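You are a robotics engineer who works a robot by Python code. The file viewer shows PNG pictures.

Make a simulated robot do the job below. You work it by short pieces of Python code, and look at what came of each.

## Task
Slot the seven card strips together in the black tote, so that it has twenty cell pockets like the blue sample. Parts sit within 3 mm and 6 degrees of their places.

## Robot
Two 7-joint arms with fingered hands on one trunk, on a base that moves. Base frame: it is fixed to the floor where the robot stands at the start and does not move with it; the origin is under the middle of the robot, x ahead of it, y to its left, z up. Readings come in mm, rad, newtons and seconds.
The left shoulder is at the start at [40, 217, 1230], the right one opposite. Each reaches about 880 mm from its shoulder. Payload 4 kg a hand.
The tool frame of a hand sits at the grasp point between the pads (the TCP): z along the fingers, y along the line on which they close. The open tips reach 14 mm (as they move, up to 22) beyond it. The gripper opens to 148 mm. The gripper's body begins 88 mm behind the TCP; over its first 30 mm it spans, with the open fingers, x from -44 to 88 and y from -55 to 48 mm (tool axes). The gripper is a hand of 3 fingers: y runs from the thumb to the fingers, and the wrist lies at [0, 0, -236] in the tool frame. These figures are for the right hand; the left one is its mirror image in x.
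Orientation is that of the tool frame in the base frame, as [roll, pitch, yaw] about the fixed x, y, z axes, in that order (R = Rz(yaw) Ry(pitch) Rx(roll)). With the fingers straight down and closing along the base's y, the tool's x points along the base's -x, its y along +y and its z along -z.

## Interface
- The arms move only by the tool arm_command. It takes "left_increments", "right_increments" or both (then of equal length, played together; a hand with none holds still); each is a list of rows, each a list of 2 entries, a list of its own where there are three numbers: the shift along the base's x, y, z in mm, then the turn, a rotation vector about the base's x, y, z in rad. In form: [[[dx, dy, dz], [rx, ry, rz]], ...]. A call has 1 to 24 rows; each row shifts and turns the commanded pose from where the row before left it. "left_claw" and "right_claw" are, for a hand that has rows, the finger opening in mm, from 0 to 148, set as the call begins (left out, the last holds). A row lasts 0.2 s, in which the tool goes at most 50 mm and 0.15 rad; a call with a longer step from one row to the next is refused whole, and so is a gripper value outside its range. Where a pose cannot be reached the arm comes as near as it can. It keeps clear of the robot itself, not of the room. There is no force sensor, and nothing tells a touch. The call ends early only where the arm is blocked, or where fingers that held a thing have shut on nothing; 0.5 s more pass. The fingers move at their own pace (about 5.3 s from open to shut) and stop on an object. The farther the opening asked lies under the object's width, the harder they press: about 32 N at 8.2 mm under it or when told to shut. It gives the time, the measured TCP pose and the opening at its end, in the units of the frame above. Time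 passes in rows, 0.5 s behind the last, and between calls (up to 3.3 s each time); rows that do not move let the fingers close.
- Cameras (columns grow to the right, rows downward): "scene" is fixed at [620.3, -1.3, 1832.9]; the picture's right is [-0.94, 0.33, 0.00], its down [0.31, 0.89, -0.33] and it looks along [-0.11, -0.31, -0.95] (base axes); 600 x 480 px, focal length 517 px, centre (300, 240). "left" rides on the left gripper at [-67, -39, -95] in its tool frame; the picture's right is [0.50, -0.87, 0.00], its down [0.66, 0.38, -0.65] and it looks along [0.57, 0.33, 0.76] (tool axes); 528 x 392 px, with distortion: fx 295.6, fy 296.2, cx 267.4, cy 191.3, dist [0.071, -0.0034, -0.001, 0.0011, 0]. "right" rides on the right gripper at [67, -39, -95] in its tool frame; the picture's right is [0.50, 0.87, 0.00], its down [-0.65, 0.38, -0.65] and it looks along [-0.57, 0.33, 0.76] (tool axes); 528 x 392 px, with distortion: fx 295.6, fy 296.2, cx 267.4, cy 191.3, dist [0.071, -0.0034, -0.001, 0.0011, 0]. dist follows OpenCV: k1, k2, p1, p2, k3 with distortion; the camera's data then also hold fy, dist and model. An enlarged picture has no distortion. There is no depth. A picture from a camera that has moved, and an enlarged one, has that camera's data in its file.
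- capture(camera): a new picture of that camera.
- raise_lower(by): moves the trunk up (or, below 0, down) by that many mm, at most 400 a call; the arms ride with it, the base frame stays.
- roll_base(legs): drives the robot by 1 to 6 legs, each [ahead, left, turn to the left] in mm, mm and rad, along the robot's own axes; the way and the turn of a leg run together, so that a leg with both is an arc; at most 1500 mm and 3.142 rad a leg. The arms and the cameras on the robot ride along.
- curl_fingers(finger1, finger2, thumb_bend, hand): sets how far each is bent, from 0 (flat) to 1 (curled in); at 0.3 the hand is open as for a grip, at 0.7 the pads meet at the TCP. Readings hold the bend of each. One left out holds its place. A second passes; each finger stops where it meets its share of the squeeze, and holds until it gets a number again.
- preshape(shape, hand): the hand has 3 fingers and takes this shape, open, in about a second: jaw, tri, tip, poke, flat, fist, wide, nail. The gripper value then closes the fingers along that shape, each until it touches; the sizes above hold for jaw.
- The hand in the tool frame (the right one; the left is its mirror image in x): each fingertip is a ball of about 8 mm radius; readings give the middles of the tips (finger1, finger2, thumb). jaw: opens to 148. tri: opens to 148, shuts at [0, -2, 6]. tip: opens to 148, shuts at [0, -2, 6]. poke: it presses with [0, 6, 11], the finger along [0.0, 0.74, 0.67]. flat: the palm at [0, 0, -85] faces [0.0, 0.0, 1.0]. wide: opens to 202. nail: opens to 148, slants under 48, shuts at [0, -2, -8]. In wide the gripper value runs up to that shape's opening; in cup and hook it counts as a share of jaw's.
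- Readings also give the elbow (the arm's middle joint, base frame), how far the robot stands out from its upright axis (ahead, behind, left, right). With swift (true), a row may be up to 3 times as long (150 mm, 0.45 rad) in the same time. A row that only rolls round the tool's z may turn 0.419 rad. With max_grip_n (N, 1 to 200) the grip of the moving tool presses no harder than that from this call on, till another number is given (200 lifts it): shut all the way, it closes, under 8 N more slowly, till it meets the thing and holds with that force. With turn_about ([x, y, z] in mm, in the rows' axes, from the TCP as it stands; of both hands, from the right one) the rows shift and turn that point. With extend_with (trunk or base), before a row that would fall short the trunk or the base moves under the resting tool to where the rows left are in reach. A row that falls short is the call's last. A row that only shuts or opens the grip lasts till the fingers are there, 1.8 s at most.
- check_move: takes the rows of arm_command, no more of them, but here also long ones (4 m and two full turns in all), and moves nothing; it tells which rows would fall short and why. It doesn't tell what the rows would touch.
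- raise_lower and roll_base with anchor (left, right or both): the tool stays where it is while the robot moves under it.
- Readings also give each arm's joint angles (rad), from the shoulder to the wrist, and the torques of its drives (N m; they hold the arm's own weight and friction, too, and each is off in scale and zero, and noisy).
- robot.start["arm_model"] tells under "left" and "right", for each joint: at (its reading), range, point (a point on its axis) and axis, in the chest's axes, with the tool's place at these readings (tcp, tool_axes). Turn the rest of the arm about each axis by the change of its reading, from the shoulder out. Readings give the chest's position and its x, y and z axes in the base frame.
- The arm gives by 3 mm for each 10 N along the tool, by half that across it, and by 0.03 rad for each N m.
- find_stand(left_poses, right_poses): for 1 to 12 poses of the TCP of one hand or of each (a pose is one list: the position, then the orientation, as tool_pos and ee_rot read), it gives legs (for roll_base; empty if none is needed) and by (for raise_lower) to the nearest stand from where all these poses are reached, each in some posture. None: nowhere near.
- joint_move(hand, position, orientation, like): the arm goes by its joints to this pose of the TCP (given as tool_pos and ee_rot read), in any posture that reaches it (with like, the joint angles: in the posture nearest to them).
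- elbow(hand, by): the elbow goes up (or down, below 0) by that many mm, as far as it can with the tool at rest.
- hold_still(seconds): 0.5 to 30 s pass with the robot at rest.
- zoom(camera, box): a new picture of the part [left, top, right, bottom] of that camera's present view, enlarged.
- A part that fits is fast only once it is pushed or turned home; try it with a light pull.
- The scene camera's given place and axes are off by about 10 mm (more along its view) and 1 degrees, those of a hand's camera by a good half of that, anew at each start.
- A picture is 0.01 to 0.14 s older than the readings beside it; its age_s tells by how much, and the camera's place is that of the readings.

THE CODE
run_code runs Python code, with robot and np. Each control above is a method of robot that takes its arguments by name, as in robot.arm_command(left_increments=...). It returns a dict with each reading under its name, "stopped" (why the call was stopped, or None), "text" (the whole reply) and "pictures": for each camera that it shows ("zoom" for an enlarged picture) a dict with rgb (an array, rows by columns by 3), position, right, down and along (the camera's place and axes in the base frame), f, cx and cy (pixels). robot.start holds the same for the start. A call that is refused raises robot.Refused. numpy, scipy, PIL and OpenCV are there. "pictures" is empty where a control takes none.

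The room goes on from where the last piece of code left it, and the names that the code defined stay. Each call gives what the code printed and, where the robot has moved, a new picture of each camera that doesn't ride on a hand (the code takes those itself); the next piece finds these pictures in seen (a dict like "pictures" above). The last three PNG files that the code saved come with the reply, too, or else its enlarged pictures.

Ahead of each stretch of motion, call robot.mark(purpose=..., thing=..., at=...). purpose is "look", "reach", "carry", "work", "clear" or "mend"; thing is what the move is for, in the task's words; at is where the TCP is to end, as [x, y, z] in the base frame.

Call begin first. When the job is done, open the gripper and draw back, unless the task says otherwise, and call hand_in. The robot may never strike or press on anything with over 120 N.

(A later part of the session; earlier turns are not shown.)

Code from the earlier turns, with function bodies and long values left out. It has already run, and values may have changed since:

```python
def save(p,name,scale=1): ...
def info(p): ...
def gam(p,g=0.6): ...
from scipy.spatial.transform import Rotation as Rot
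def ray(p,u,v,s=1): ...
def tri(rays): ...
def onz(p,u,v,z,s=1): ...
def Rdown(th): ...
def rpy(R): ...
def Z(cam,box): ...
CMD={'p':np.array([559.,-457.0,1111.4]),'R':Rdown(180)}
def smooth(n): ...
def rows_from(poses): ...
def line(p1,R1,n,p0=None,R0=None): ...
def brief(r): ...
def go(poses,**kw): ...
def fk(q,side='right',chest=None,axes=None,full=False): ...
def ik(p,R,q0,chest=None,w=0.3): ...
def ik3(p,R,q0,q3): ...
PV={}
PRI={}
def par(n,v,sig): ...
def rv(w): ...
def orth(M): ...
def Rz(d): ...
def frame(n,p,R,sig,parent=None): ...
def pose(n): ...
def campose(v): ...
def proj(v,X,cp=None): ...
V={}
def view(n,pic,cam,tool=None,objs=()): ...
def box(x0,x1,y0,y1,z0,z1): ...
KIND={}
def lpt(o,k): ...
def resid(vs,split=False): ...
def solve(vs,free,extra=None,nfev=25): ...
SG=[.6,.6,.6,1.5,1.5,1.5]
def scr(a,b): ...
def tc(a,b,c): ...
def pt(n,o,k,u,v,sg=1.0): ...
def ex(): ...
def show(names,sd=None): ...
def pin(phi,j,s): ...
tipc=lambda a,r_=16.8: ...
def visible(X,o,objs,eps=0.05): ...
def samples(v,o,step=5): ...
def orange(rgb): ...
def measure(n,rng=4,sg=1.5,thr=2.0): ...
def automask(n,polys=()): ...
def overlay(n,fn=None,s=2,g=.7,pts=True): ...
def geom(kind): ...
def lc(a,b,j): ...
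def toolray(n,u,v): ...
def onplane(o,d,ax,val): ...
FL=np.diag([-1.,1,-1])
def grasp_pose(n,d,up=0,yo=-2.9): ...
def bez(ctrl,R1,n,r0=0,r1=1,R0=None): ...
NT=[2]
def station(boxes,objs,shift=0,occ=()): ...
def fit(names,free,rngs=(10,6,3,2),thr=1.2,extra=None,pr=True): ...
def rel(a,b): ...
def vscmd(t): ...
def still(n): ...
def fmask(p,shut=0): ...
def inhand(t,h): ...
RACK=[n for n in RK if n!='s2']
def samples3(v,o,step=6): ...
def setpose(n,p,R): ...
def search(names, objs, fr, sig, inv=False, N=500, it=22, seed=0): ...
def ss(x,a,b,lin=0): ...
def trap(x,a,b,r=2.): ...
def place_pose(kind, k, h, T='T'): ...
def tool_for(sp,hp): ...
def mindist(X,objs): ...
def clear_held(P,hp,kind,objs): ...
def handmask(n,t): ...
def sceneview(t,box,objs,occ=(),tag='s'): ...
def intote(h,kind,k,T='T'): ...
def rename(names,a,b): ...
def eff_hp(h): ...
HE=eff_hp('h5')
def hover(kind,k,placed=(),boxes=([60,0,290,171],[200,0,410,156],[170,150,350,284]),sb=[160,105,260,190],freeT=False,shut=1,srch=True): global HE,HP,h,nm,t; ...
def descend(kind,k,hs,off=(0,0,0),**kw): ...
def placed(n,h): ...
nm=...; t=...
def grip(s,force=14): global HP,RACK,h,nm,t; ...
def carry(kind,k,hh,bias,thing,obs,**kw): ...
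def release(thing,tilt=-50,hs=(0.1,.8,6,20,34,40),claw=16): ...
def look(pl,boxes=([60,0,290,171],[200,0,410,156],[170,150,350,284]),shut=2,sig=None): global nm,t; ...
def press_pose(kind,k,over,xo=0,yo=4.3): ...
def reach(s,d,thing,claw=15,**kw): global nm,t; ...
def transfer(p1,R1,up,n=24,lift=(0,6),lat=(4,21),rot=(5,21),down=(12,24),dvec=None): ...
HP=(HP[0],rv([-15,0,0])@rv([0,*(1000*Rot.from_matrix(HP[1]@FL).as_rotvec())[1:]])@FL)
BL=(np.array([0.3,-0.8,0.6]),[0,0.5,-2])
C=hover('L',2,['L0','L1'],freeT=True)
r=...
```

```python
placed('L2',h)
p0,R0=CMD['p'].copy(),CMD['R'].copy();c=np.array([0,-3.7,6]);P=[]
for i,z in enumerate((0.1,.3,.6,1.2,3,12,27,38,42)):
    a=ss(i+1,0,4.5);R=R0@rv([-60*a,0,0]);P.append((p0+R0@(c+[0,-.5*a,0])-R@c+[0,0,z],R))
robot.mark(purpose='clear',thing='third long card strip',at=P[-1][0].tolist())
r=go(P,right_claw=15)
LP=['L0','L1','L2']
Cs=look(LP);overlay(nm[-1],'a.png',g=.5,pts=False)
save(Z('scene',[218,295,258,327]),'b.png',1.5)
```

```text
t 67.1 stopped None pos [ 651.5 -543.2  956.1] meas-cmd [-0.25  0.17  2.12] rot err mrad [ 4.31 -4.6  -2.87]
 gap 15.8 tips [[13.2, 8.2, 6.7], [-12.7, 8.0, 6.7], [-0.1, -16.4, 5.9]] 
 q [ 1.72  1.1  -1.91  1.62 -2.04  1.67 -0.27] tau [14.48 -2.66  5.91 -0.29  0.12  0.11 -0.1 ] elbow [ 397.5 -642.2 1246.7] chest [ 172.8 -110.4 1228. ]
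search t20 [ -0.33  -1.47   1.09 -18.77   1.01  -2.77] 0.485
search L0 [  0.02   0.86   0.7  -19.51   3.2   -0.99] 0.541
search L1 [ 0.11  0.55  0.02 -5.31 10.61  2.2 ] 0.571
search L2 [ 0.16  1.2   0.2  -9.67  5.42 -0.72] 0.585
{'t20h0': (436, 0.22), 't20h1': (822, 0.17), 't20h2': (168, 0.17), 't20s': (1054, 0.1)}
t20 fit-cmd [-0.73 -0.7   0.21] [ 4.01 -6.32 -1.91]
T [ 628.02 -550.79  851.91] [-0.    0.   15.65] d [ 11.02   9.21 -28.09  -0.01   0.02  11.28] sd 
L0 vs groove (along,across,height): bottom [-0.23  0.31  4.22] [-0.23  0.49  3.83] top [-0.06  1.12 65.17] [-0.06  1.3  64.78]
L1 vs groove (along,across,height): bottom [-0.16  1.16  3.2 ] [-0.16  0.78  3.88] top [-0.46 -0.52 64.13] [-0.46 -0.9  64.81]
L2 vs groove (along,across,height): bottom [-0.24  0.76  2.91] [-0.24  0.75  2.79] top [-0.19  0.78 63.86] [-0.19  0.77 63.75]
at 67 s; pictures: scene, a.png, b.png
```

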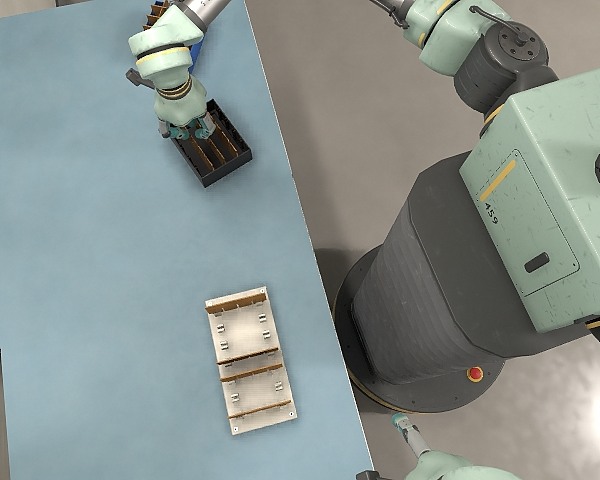

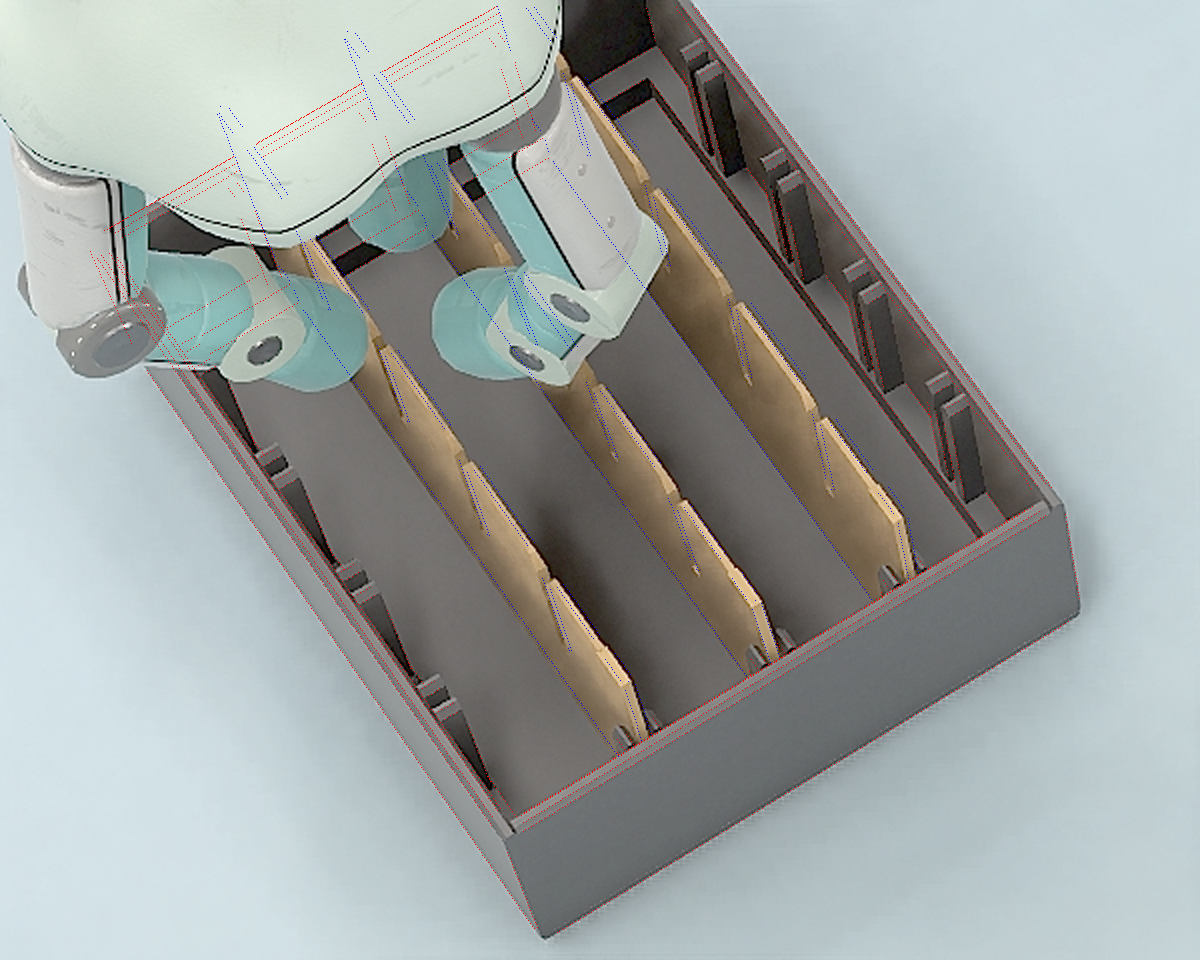

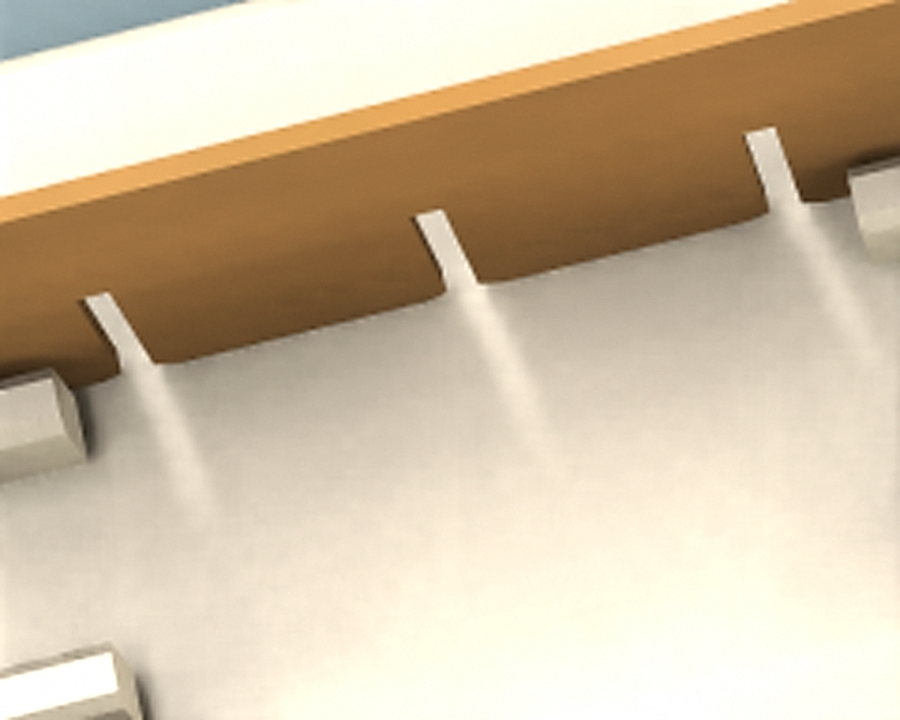

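```python
def nominal(n,hh=3.05,sz=.1):
    q,S=pose('T');p,R=place_pose(n[0],int(n[1]),hh)
    frame(n,S.T@(p-q),S.T@R,[.8,.5,sz,1+10*(sz>.5),20,3] if n[0]=='L' else [.5,.8,sz,20,1+10*(sz>.5),3],'T');KIND[n]=n[0]
for n in LP:nominal(n);search(nm[-1:],[n],n,[.2,.5,.03,10,.3,1.5],it=14)
fit(nm[-1:],['T']+LP,(2,2));PV[t][:]=0
search(nm[:-1],['T']+LP,t,[.7,.7,.7,3,3,3],inv=True);fit(nm[:-1],[t],(3,2))
for n in LP:PRI[n][1][2]=1.
fit(nm,[t,'T']+LP,(2,2));vscmd(t)
for n in LP:intote(n,'L',int(n[1]));PRI[n][1][2]=.1
overlay(nm[-1],'a.png',g=.5,pts=False)
```

```text
search L0 [-1.14  0.7   0.3  -3.54  0.43  3.5 ] 0.514
search L1 [ 0.25 -0.37 -0.25 14.82  0.89  3.12] 0.483
search L2 [ -0.65   0.83  -0.12 -11.26  -3.8   -1.48] 0.546
{'t20s': (1135, 0.06)}
search t20 [-0.15 -0.12  0.35 -4.59 -0.3   0.08] 0.573
{'t20h0': (592, 0.14), 't20h1': (953, 0.16), 't20h2': (177, 0.16)}
{'t20h0': (590, 0.09), 't20h1': (952, 0.12), 't20h2': (176, 0.1), 't20s': (1159, 0.07)}
t20 fit-cmd [ 0.09 -0.32  1.05] [ 2.09 -4.75 -1.08]
L0 vs groove (along,across,height): bottom [-0.02  0.55  3.13] [-0.02  0.49  3.11] top [-0.01  0.31 64.09] [-0.01  0.26 64.06]
L1 vs groove (along,across,height): bottom [-0.12  0.65  3.27] [-0.12  0.66  3.28] top [-0.13 -0.99 64.2 ] [-0.13 -0.98 64.21]
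L2 vs groove (along,across,height): bottom [-0.04  0.1   3.3 ] [-0.04  0.13  3.3 ] top [-0.04  0.03 64.25] [-0.04  0.06 64.25]
at 67 s; pictures: a.png
```

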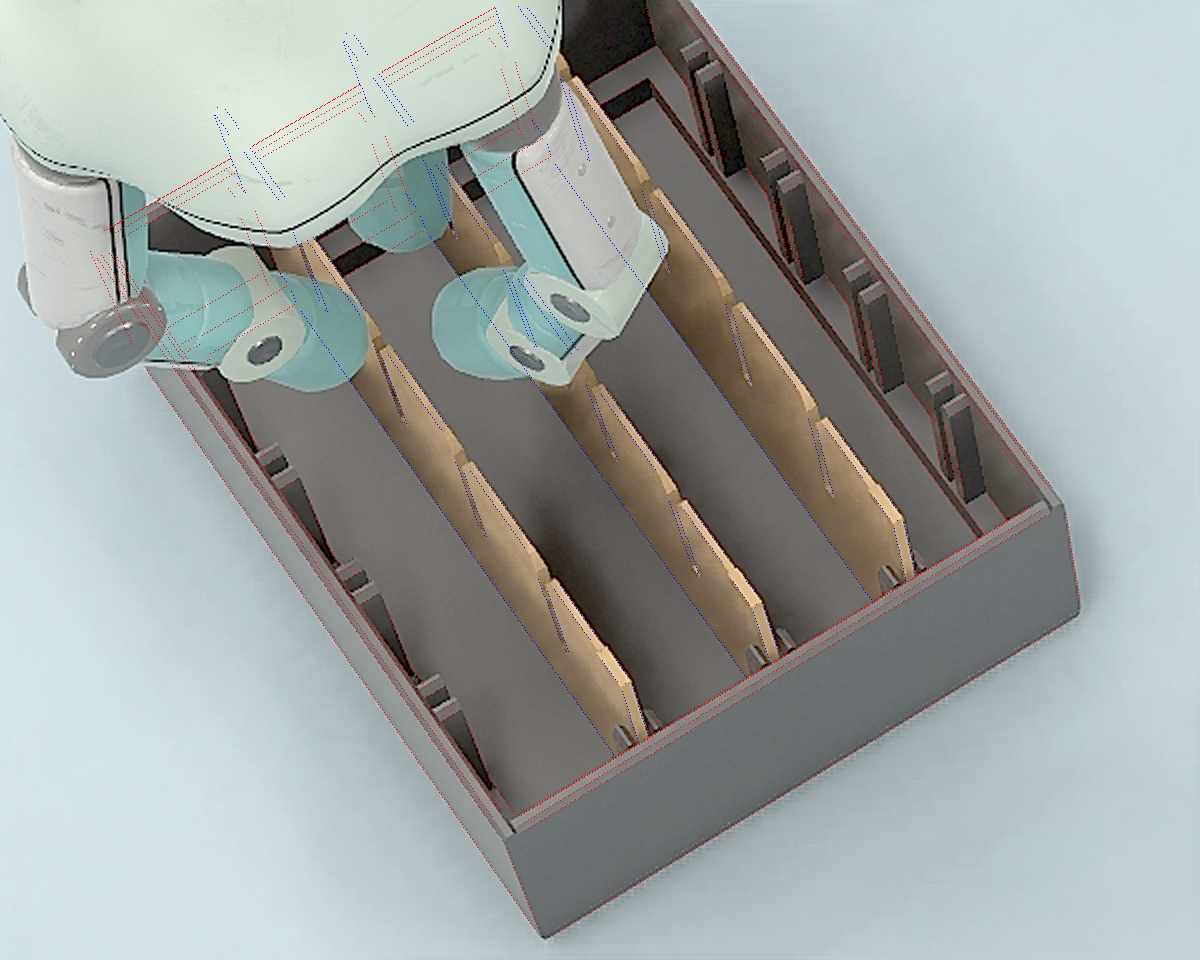

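```python
r=reach('s1',7.2,'first short card strip',n=20,lift=(0,3),lat=(0,14.5),rot=(0,15),down=(11.5,20));overlay(nm[0],'b.png')
```

```text
every row is in reach
right fingertips at the last pose, as now bent (base frame): [[660.0, -192.0, 915.0], [686.0, -194.0, 915.0], [671.0, -217.0, 914.0]]
t 72.2 stopped None pos [ 671.  -202.4  919.7] meas-cmd [-1.33 -1.57  0.05] rot err mrad [1.31 2.35 3.31]
 gap 15.8 tips [[13.2, 8.2, 6.7], [-12.7, 8.0, 6.7], [-0.1, -16.4, 5.9]] 
 q [ 1.39  0.46 -1.53  1.68 -2.31  1.83  2.3 ] tau [17.74  0.2   5.85  1.66  0.14 -0.01 -0.05] elbow [ 540.7 -462.8 1169.3] chest [ 173.6 -108.7 1230.8]
search t21 [ 0.19 -0.23  0.79 -0.72 -2.68  0.89] 0.523
{'t21h0': (191, 0.14), 't21h1': (63, 0.15), 't21h2': (172, 0.1)}
t21 fit-cmd [-0.56 -0.63  1.06] [0.25 2.85 2.29]
s1 in tool [-0.54 -2.15 -0.14] [ 2.   -3.02 -0.3 ]
at 72 s; pictures: scene, b.png
```

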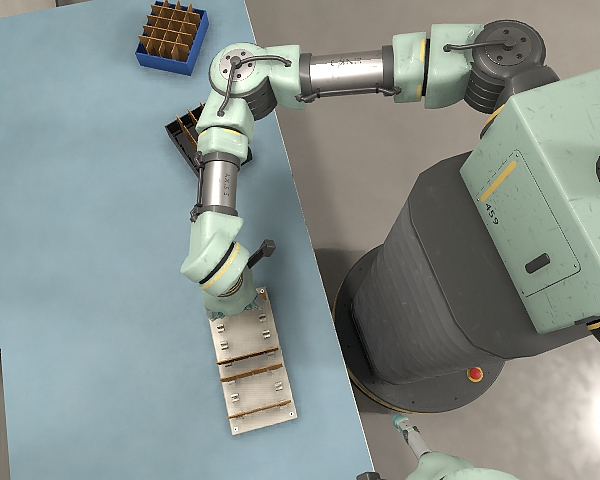

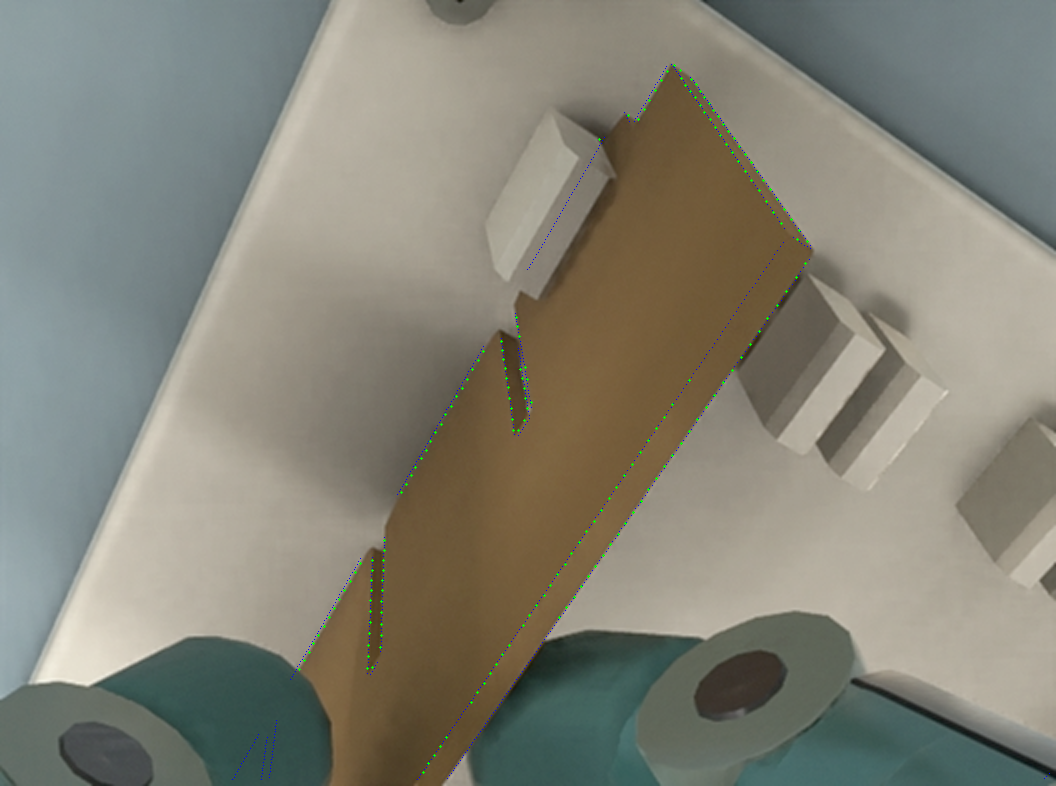

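```python
def relax(a=-22):
    global HP
    HP=(HP[0]+[0,-.4,0],rv([a,0,0])@rv([0,*(1000*Rot.from_matrix(HP[1]@FL).as_rotvec())[1:]])@FL)
r=grip('s1');assert -6<HP[0][2]<-.8
relax()
BS=(np.array([0.2,-0.6,0.7]),[0,0,-2])
r=carry('S',0,70,BS,'first short card strip',LP,n=19,lift=(0,7),lat=(3,17),rot=(4,16),down=(12,19))
assert not r['stopped']
c7=robot.capture(camera='right')['pictures']['right'];save(gam(c7),'c.png',2)
SBX=([180,0,400,163],[320,0,528,154],[170,160,390,323])
hover('S',0,LP,boxes=SBX,sb=[150,90,270,186],freeT=True)
for n in LP:intote(n,'L',int(n[1]))
overlay(nm[-1],'a.png',g=.5,pts=False);overlay(nm[0],'b.png',g=.5)
```

```text
t 73.6 stopped None pos [ 671.  -202.5  919.6] meas-cmd [-1.33 -1.67 -0.05] rot err mrad [0.32 2.43 1.31]
 gap 3.4 tips [[6.3, 2.7, 4.9], [-4.4, 2.0, 5.2], [0.4, -9.3, 5.1]] 
 q [ 1.39  0.46 -1.53  1.68 -2.31  1.83  2.3 ] tau [18.09 -0.5   5.91  1.83  0.09  0.04 -0.06] elbow [ 540.7 -462.8 1169.3] chest [ 173.6 -108.7 1230.8]
search h22 [-0.22 -1.05  0.46 36.43  5.84 -0.54] 0.479
{'t22h0': (187, 0.17), 't22h1': (70, 0.1), 't22h2': (187, 0.13)}
h22 in tool [-0.42 -3.28 -1.97] [-34.44   4.35   0.46]
[ 94.  95.  96. 102. 115. 135. 162. 172. 128.  81.  39.  26.  25.  22.  18.  13.   9.   6.   5.]
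every row is in reach
right fingertips at the last pose, as now bent (base frame): [[631.0, -586.0, 976.0], [642.0, -583.0, 976.0], [640.0, -596.0, 976.0]]
t 78.7 stopped None pos [ 637.4 -587.8  979. ] meas-cmd [-0.36 -0.55 -1.11] rot err mrad [-1.21  2.09  1.92]
 gap 3.4 tips [[6.3, 2.7, 4.9], [-4.4, 2.0, 5.2], [0.4, -9.3, 5.1]] 
 q [ 1.61  1.22 -1.67  1.61 -2.16  1.83  1.11] tau [13.13 -1.42  6.1   0.65  0.    0.12 -0.01] elbow [ 363.2 -659.1 1233.7] chest [ 174.8 -110.  1231.5]
search t23 [-0.47  0.08  0.56  0.2  -3.87  0.69] 0.538
search h23 [-0.06  0.3   0.31 17.91 -1.97  2.84] 0.577
{'t23h0': (1149, 0.14), 't23h1': (928, 0.12), 't23h2': (167, 0.18), 't23s': (1259, 0.08)}
t23 fit-cmd [-0.63 -1.03  0.49] [-0.43  3.88  0.93]
h23 in tool [-0.38 -3.26 -1.95] [-38.83   1.22  -2.26]
T [ 628.   -550.78  851.9 ] [ 0.   -0.   15.65] d [ 11.     9.22 -28.1    0.     0.    11.34] sd 
h23 vs groove (along,across,height): bottom [-0.99  0.96 69.81] [-0.99  1.6  69.73] top [ -0.94  -0.1  130.75] [ -0.94   0.53 130.67]
L0 vs groove (along,across,height): bottom [-0.02  0.39  3.11] [-0.02  0.38  3.1 ] top [-0.01  0.27 64.06] [-0.01  0.26 64.05]
L1 vs groove (along,across,height): bottom [-0.18  0.57  3.12] [-0.18  0.56  3.12] top [-0.18 -0.95 64.06] [-0.18 -0.96 64.05]
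L2 vs groove (along,across,height): bottom [-0.08  0.06  3.06] [-0.08  0.09  3.06] top [-0.08  0.04 64.02] [-0.08  0.07 64.01]
at 79 s; pictures: scene, c.png, a.png, b.png
```

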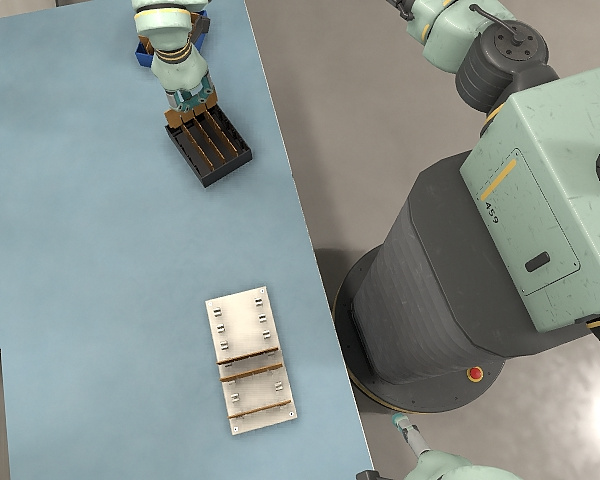

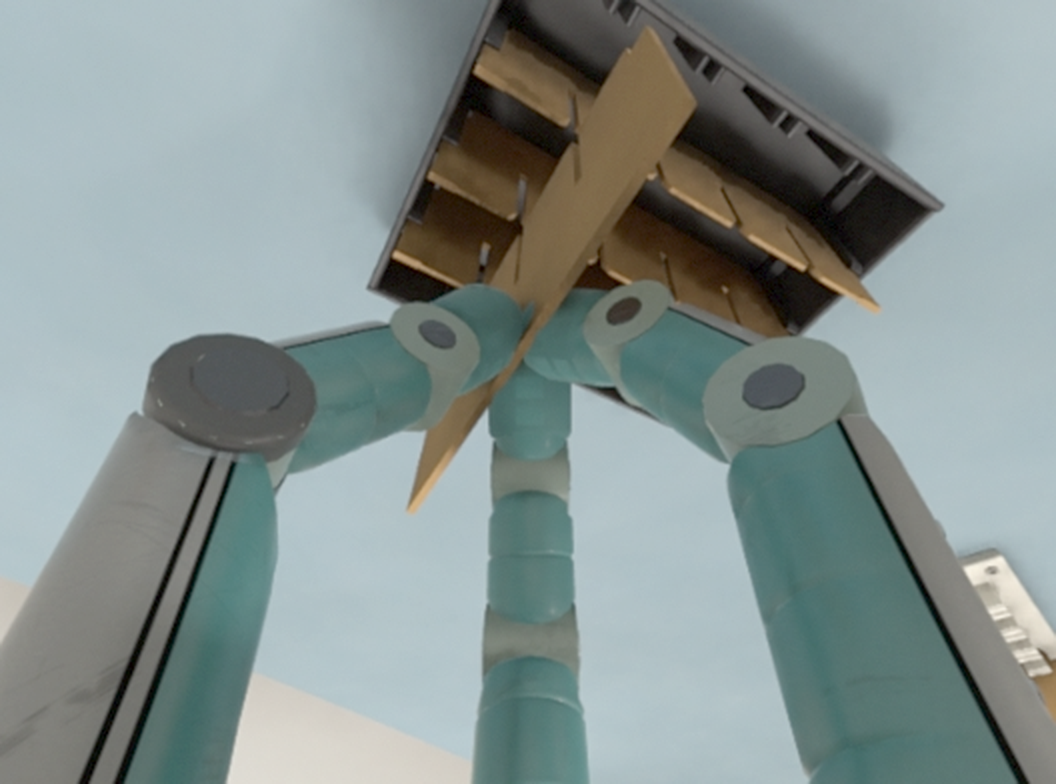

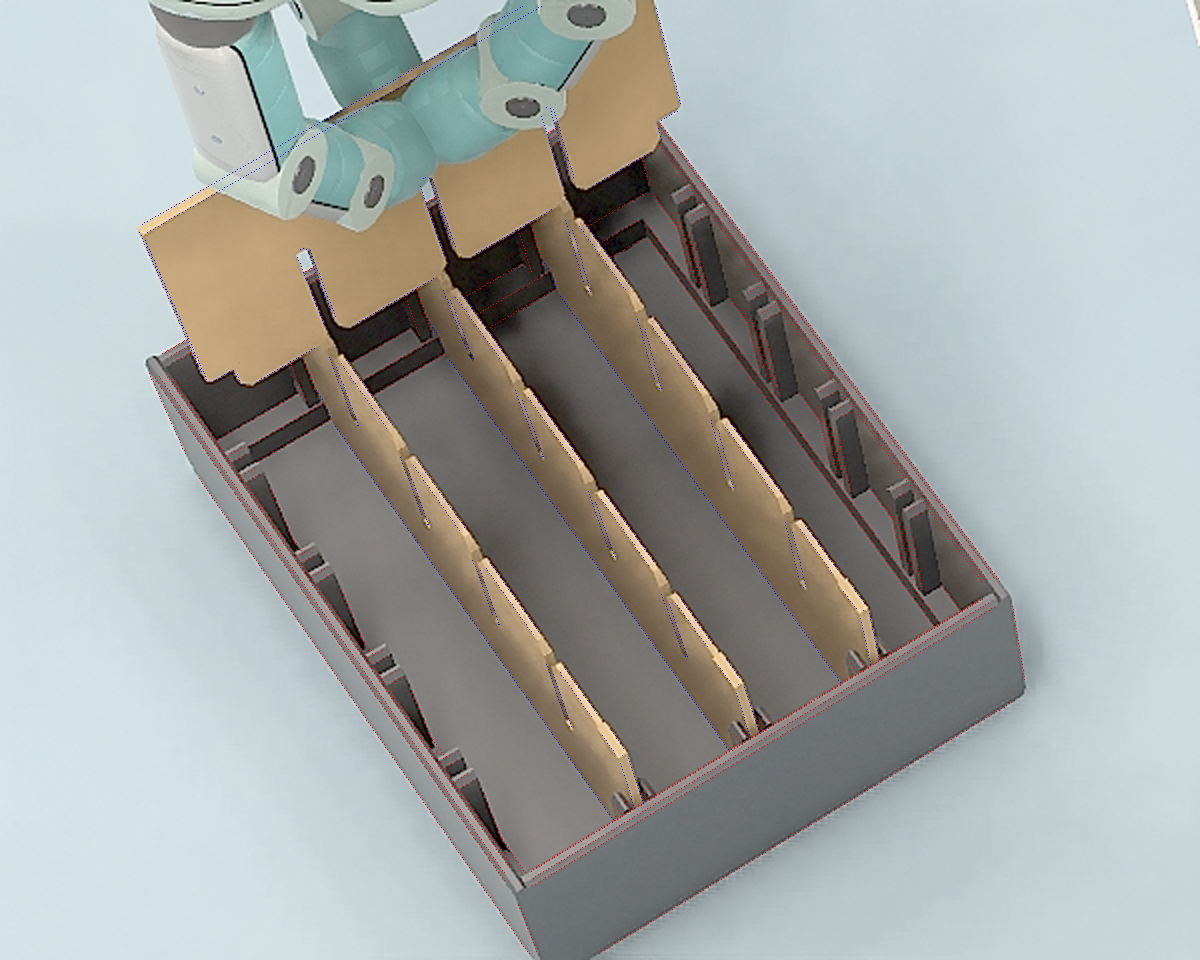

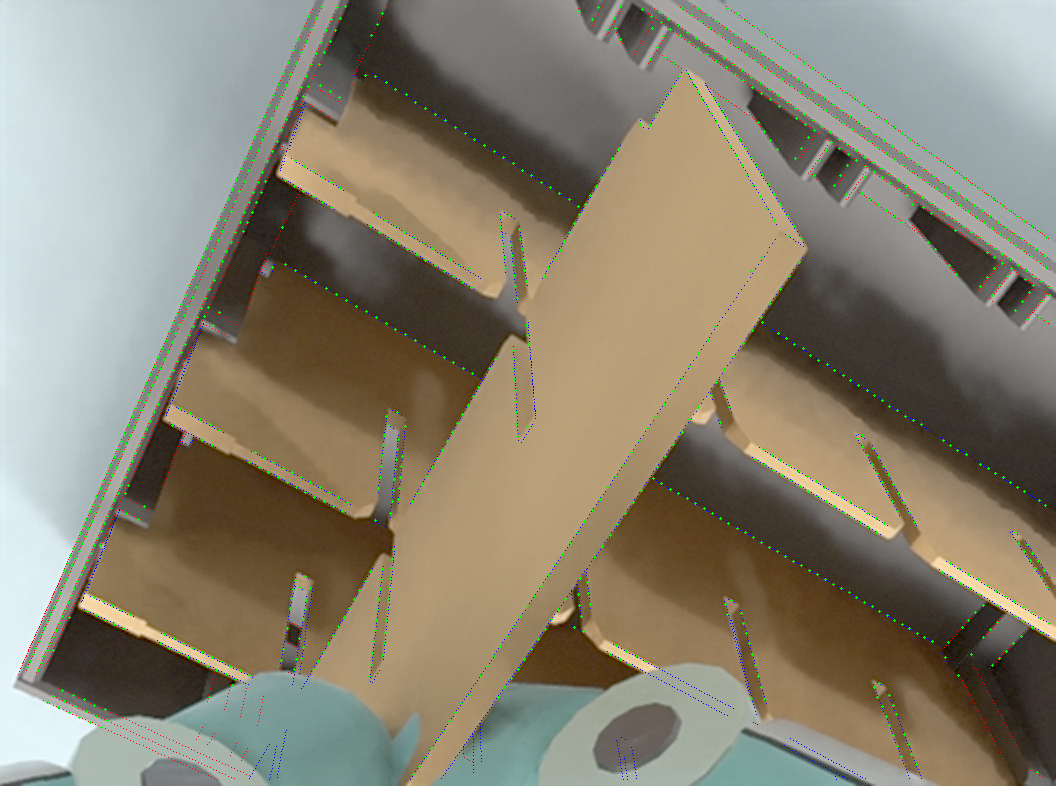

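```python
ux=pose('T')[1][:,0]
g,Rg=tool_for(place_pose('S',0,64),HE)
r=go(line(g+.3*ux,Rg,3))
SB=[155,100,265,188]
C=hover('S',0,LP,boxes=SBX,sb=SB,freeT=True)
if np.abs(C[:2,:2]).max()<1.2:
    robot.mark(purpose='work',thing='first short card strip',at=tool_for(place_pose('S',0,21),HE)[0].tolist())
    r=descend('S',0,[62.5,60,56.5,52,46,41,38],off=.2*ux)
    C=hover('S',0,LP,boxes=SBX,sb=SB,freeT=True)
    for n in LP:intote(n,'L',int(n[1]))
overlay(nm[-1],'a.png',g=.5,pts=False)
```

```text
t 79.7 stopped None pos [ 639.3 -588.   974.9] meas-cmd [ 0.26 -0.84  0.62] rot err mrad [-1.64  1.76 -0.46]
 gap 3.4 tips [[6.3, 2.7, 4.9], [-4.4, 2.0, 5.2], [0.4, -9.3, 5.1]] 
 q [ 1.6   1.22 -1.67  1.62 -2.17  1.81  1.14] tau [12.28 -0.16  5.71  0.77 -0.02 -0.06 -0.02] elbow [ 365.1 -658.8 1232.7] chest [ 174.8 -110.  1231.5]
search t24 [-0.32 -0.42  1.42 -3.65 -3.06  0.42] 0.531
search h24 [ 0.    0.06 -0.15 -1.68  1.43 -0.99] 0.561
{'t24h0': (1131, 0.14), 't24h1': (946, 0.12), 't24h2': (192, 0.15), 't24s': (1427, 0.07)}
t24 fit-cmd [-0.52 -0.52  1.14] [0.61 2.69 0.47]
h24 in tool [-0.39 -3.2  -1.8 ] [-38.45   1.05  -2.15]
T [ 628.   -550.77  851.89] [-0.    0.   15.65] d [ 11.     9.23 -28.11  -0.     0.    11.35] sd 
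h24 vs groove (along,across,height): bottom [ 0.64  0.52 64.41] [ 0.64  0.47 64.59] top [  0.55   0.5  125.36] [  0.55   0.45 125.54]
t 81.5 stopped None pos [ 639.4 -588.   949.3] meas-cmd [ 0.57 -0.28  1.52] rot err mrad [-0.95  0.28 -0.96]
 gap 3.4 tips [[6.3, 2.7, 4.9], [-4.4, 2.0, 5.2], [0.4, -9.3, 5.1]] 
 q [ 1.57  1.21 -1.71  1.61 -2.14  1.72  1.18] tau [12.15 -0.59  5.62  0.72  0.09 -0.06 -0.03] elbow [ 366.4 -655.7 1224.6] chest [ 174.7 -109.3 1229.3]
search t25 [-0.16 -0.38  0.97 -5.29  0.09  1.32] 0.545
search h25 [-0.04 -0.07  0.2   2.81 -1.03 -1.09] 0.547
{'t25h0': (1052, 0.15), 't25h1': (987, 0.13), 't25h2': (305, 0.16), 't25s': (1296, 0.07)}
t25 fit-cmd [-0.04 -0.56  1.19] [-0.81 -0.38  1.08]
h25 in tool [-0.4  -3.23 -1.87] [-40.36   1.91  -2.  ]
T [ 628.   -550.78  851.9 ] [ 0.    0.   15.65] d [ 11.     9.22 -28.1   -0.     0.01  11.28] sd 
h25 vs groove (along,across,height): bottom [ 0.77 -0.22 38.02] [ 0.77 -0.16 38.21] top [ 0.66 -0.2  98.97] [ 0.66 -0.14 99.16]
L0 vs groove (along,across,height): bottom [-0.02  0.38  3.11] [-0.02  0.37  3.12] top [-0.03  0.28 64.07] [-0.03  0.26 64.08]
L1 vs groove (along,across,height): bottom [-0.16  0.58  3.11] [-0.16  0.55  3.11] top [-0.16 -0.53 64.05] [-0.16 -0.56 64.05]
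L2 vs groove (along,across,height): bottom [-0.07  0.08  3.05] [-0.07  0.06  3.05] top [-0.08 -0.03 64.  ] [-0.08 -0.05 64.01]
at 81 s; pictures: scene, a.png
```

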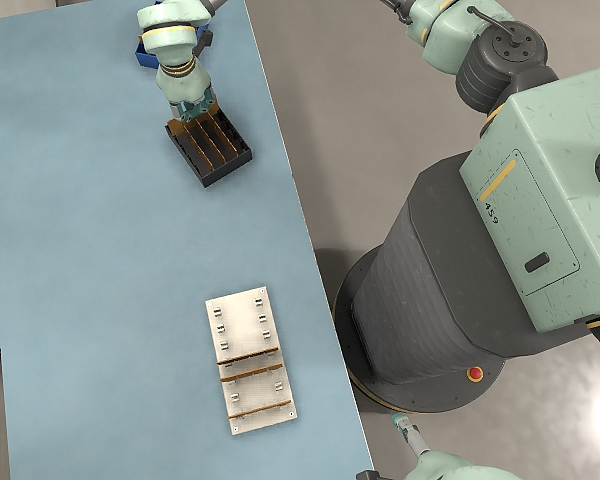

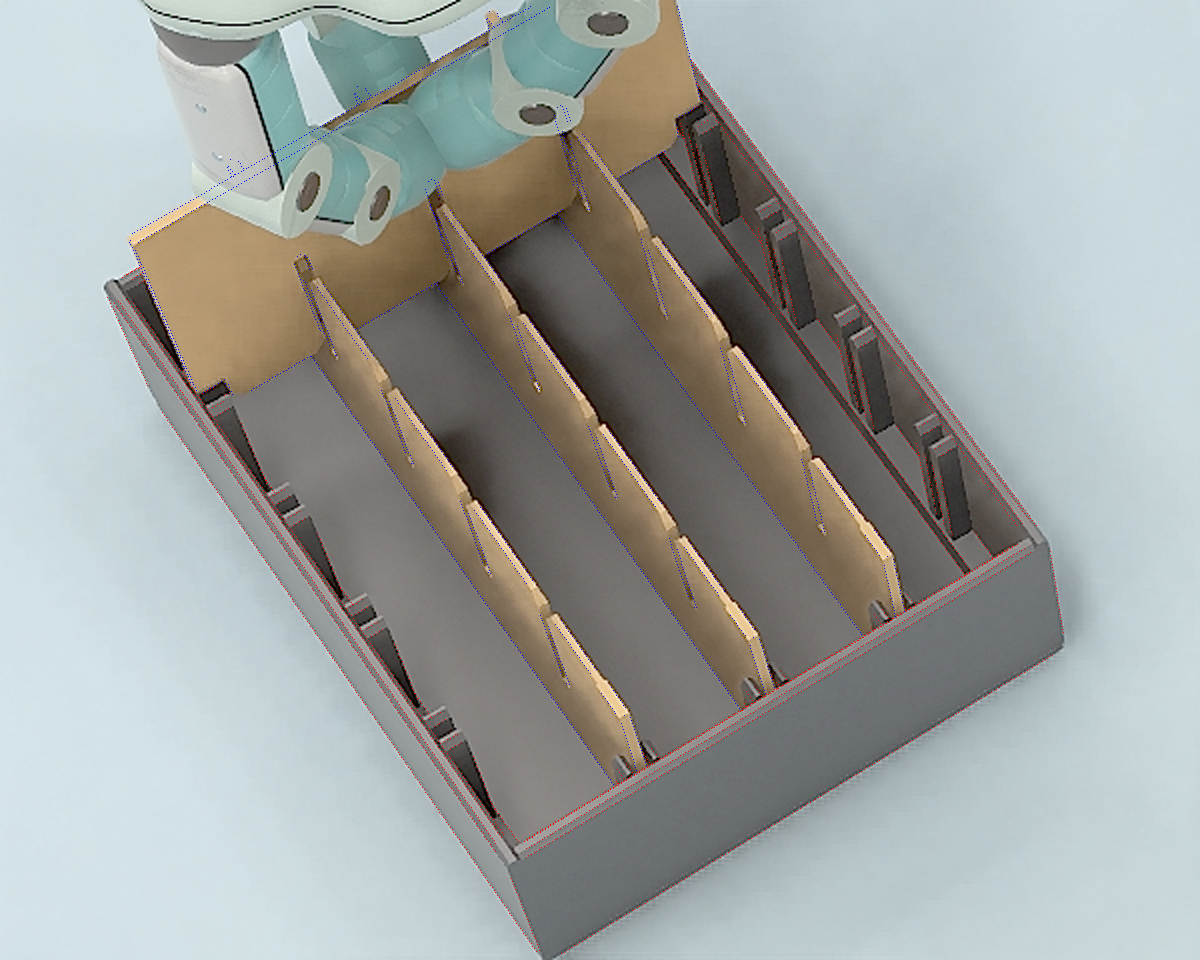

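```python
r=descend('S',0,[37.3,35.5,33.3,31,28,24.5,22,21])
C=hover('S',0,LP,boxes=SBX,sb=SB,freeT=True)
for n in LP:intote(n,'L',int(n[1]))
overlay(nm[-1],'a.png',g=.5,pts=False)
```

```text
t 83.4 stopped None pos [ 638.2 -588.4  930.9] meas-cmd [ 0.06 -0.67  0.24] rot err mrad [-0.75 -1.46 -0.45]
 gap 3.4 tips [[6.3, 2.7, 4.9], [-4.4, 2.0, 5.2], [0.4, -9.3, 5.1]] 
 q [ 1.53  1.21 -1.71  1.6  -2.14  1.67  1.2 ] tau [12.37 -0.28  5.9   0.66  0.02 -0.11 -0.04] elbow [ 367.6 -655.1 1219.5] chest [ 174.7 -109.3 1229.3]
search t26 [-0.3   0.46 -0.61  5.35  3.14  2.55] 0.469
search h26 [-0.1  -0.34  1.03 12.66  1.59  0.31] 0.562
{'t26h0': (1000, 0.15), 't26h1': (920, 0.13), 't26h2': (337, 0.18), 't26s': (1246, 0.08)}
t26 fit-cmd [ 0.02 -1.17  1.24] [-0.37 -1.65  1.43]
h26 in tool [-0.4  -3.33 -2.01] [-50.41   3.37  -1.75]
T [ 628.01 -550.77  851.9 ] [ 0.    0.   15.64] d [ 11.01   9.23 -28.1    0.     0.02  11.2 ] sd 
h26 vs groove (along,across,height): bottom [-0.13 -0.1  21.2 ] [-0.13 -0.08 21.19] top [-0.12 -0.71 82.15] [-0.12 -0.69 82.14]
L0 vs groove (along,across,height): bottom [-0.18  0.38  3.13] [-0.18  0.36  3.13] top [-0.18  0.32 64.08] [-0.18  0.3  64.09]
L1 vs groove (along,across,height): bottom [-0.22  0.59  3.09] [-0.22  0.59  3.09] top [-0.22 -0.64 64.03] [-0.22 -0.64 64.03]
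L2 vs groove (along,across,height): bottom [-0.19  0.07  3.05] [-0.19  0.08  3.05] top [-0.19 -0.07 64.  ] [-0.19 -0.07 64.  ]
at 83 s; pictures: scene, a.png
```

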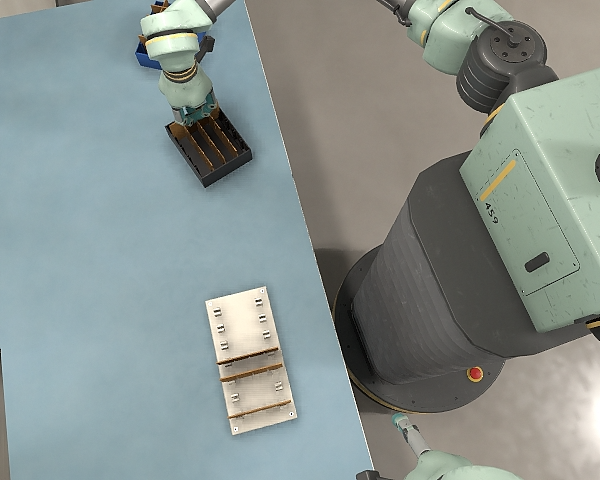

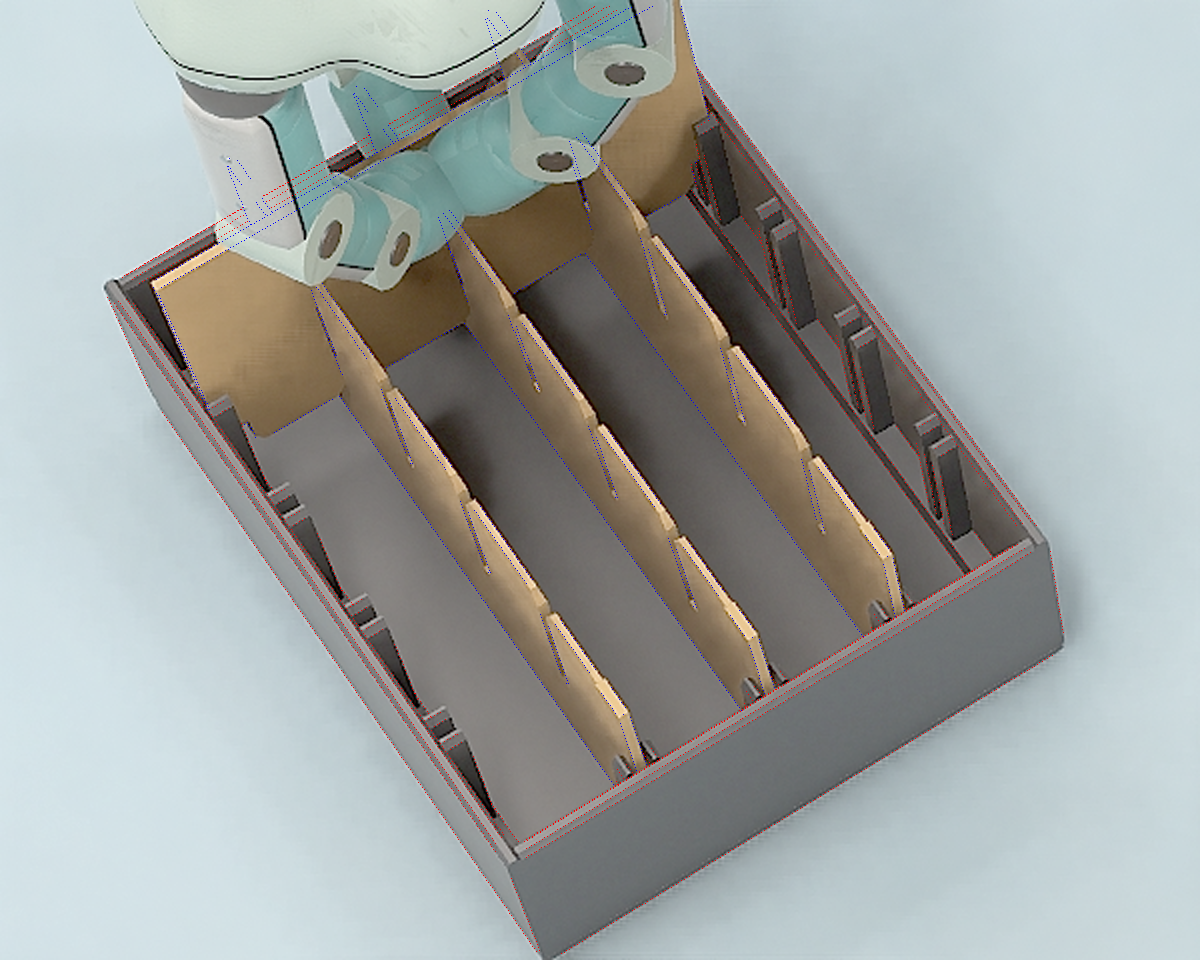

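```python
def check(n,pl,hh=None):
    # scene-only fit of strip n (height unknown) and the rest
    NT[0]+=1;t_=f't{NT[0]}';frame(t_,CMD['p'],CMD['R'],SG);nominal(n,3,sz=3);v=sceneview(t_,[160,105,260,190],['T']+pl+[n]);best=[]
    for x in (np.arange(3,24,1.) if hh is None else hh):
        nominal(n,x,sz=3);measure(v,2.5,thr=1.2);I,M,_=V[v]['edges'][n];best.append((len(I)/max(1,len(samples3(V[v],n,5)[0])),x))
    best.sort();print(np.round(best[-4:],2).tolist());nominal(n,best[-1][1],sz=3)
    search([v],[n],n,[.2,.3,.6,8,5,2],it=14);fit([v],['T',n]+pl,(2,2));C=intote(n,n[0],int(n[1]));overlay(v,'a.png',g=.5,pts=False);return C
r=go(still(1),right_claw=15)
C=check('S0',LP)
```

```text
t 84.6 stopped None pos [ 638.2 -588.4  930.9] meas-cmd [ 0.06 -0.67  0.24] rot err mrad [-0.75 -1.46 -0.45]
 gap 15.3 tips [[11.8, 7.6, 4.7], [-11.9, 7.2, 4.6], [0.2, -15.2, 6.2]] 
 q [ 1.53  1.21 -1.71  1.6  -2.14  1.67  1.2 ] tau [12.75  0.05  5.82  0.48  0.02  0.   -0.07] elbow [ 367.6 -655.1 1219.5] chest [ 174.7 -109.3 1229.3]
[[0.39, 6.0], [0.42, 7.0], [0.73, 3.0], [0.73, 4.0]]
search S0 [ 0.13  1.25  5.04 36.38 -3.3  13.08] 0.449
{'t27s': (1292, 0.07)}
S0 vs groove (along,across,height): bottom [-0.1   1.8   6.03] [-0.1   1.92  5.79] top [ 0.03 -0.29 66.94] [ 0.03 -0.18 66.7 ]
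at 85 s; pictures: scene, a.png
```

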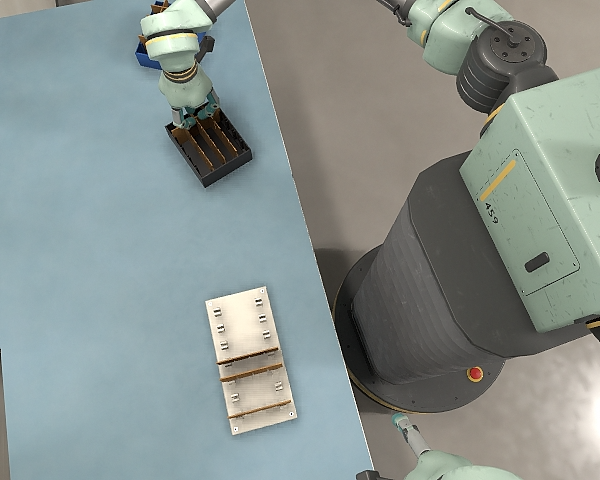

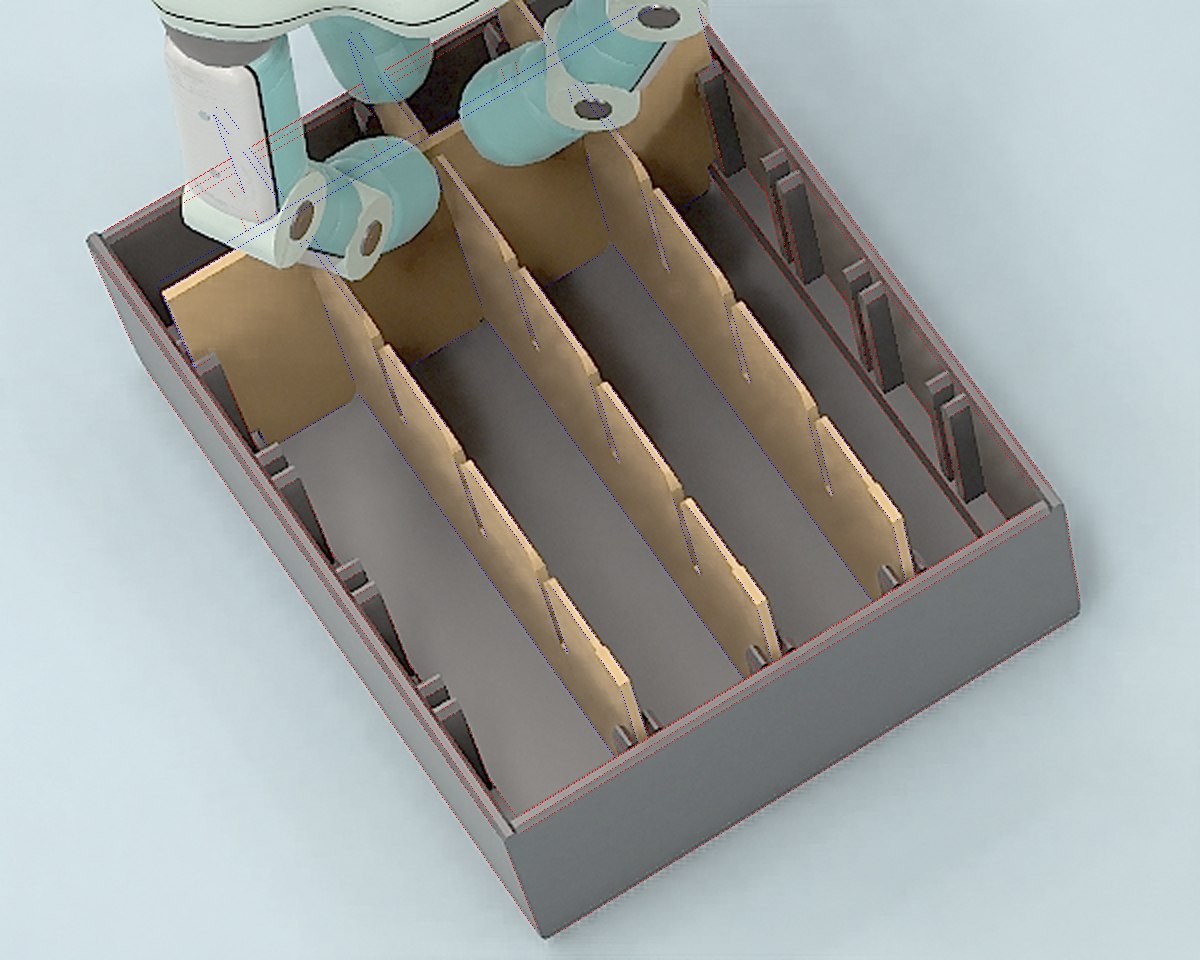

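```python
def check(n,pl,shut=2,same=True):
    global t,nm
    pt_=pose(t);nominal(n,5,sz=3);ob=['T']+pl+[n]
    t,nm=station(SBX,ob,shut)
    if same:setpose(t,*pt_)
    nm.append(sceneview(t,[160,105,260,190],ob))
    if not same:search(nm[:-1],['T']+pl,t,[.7,.7,1,3,3,3],inv=True)
    for v in nm:V[v]['objs']=ob[:-1];V[v]['occ']=[n]
    fit(nm,[t,'T']+pl,(3,2),pr=False)
    for v in nm:V[v]['objs']=ob;V[v]['occ']=[]
    search(nm,[n],n,[.2,.3,1.5,5,10,2]);fit(nm,[t,'T',n]+pl,(3,2,2));vscmd(t);C=intote(n,n[0],int(n[1]))
    overlay(nm[-1],'a.png',g=.5,pts=False);overlay(nm[0],'b.png',g=.5,pts=False);return C
C=check('S0',LP)
```

```text
search S0 [-0.69 -0.17 -1.54  3.    4.54  3.86] 0.562
{'t28h0': (831, 0.15), 't28h1': (838, 0.13), 't28h2': (265, 0.2), 't28s': (1326, 0.07)}
t28 fit-cmd [ 0.03 -1.14  1.14] [-1.04 -1.76  1.44]
S0 vs groove (along,across,height): bottom [-0.24 -0.01  2.99] [-0.24  0.38  3.12] top [-0.31 -0.22 63.94] [-0.31  0.17 64.07]
at 85 s; pictures: a.png, b.png
```

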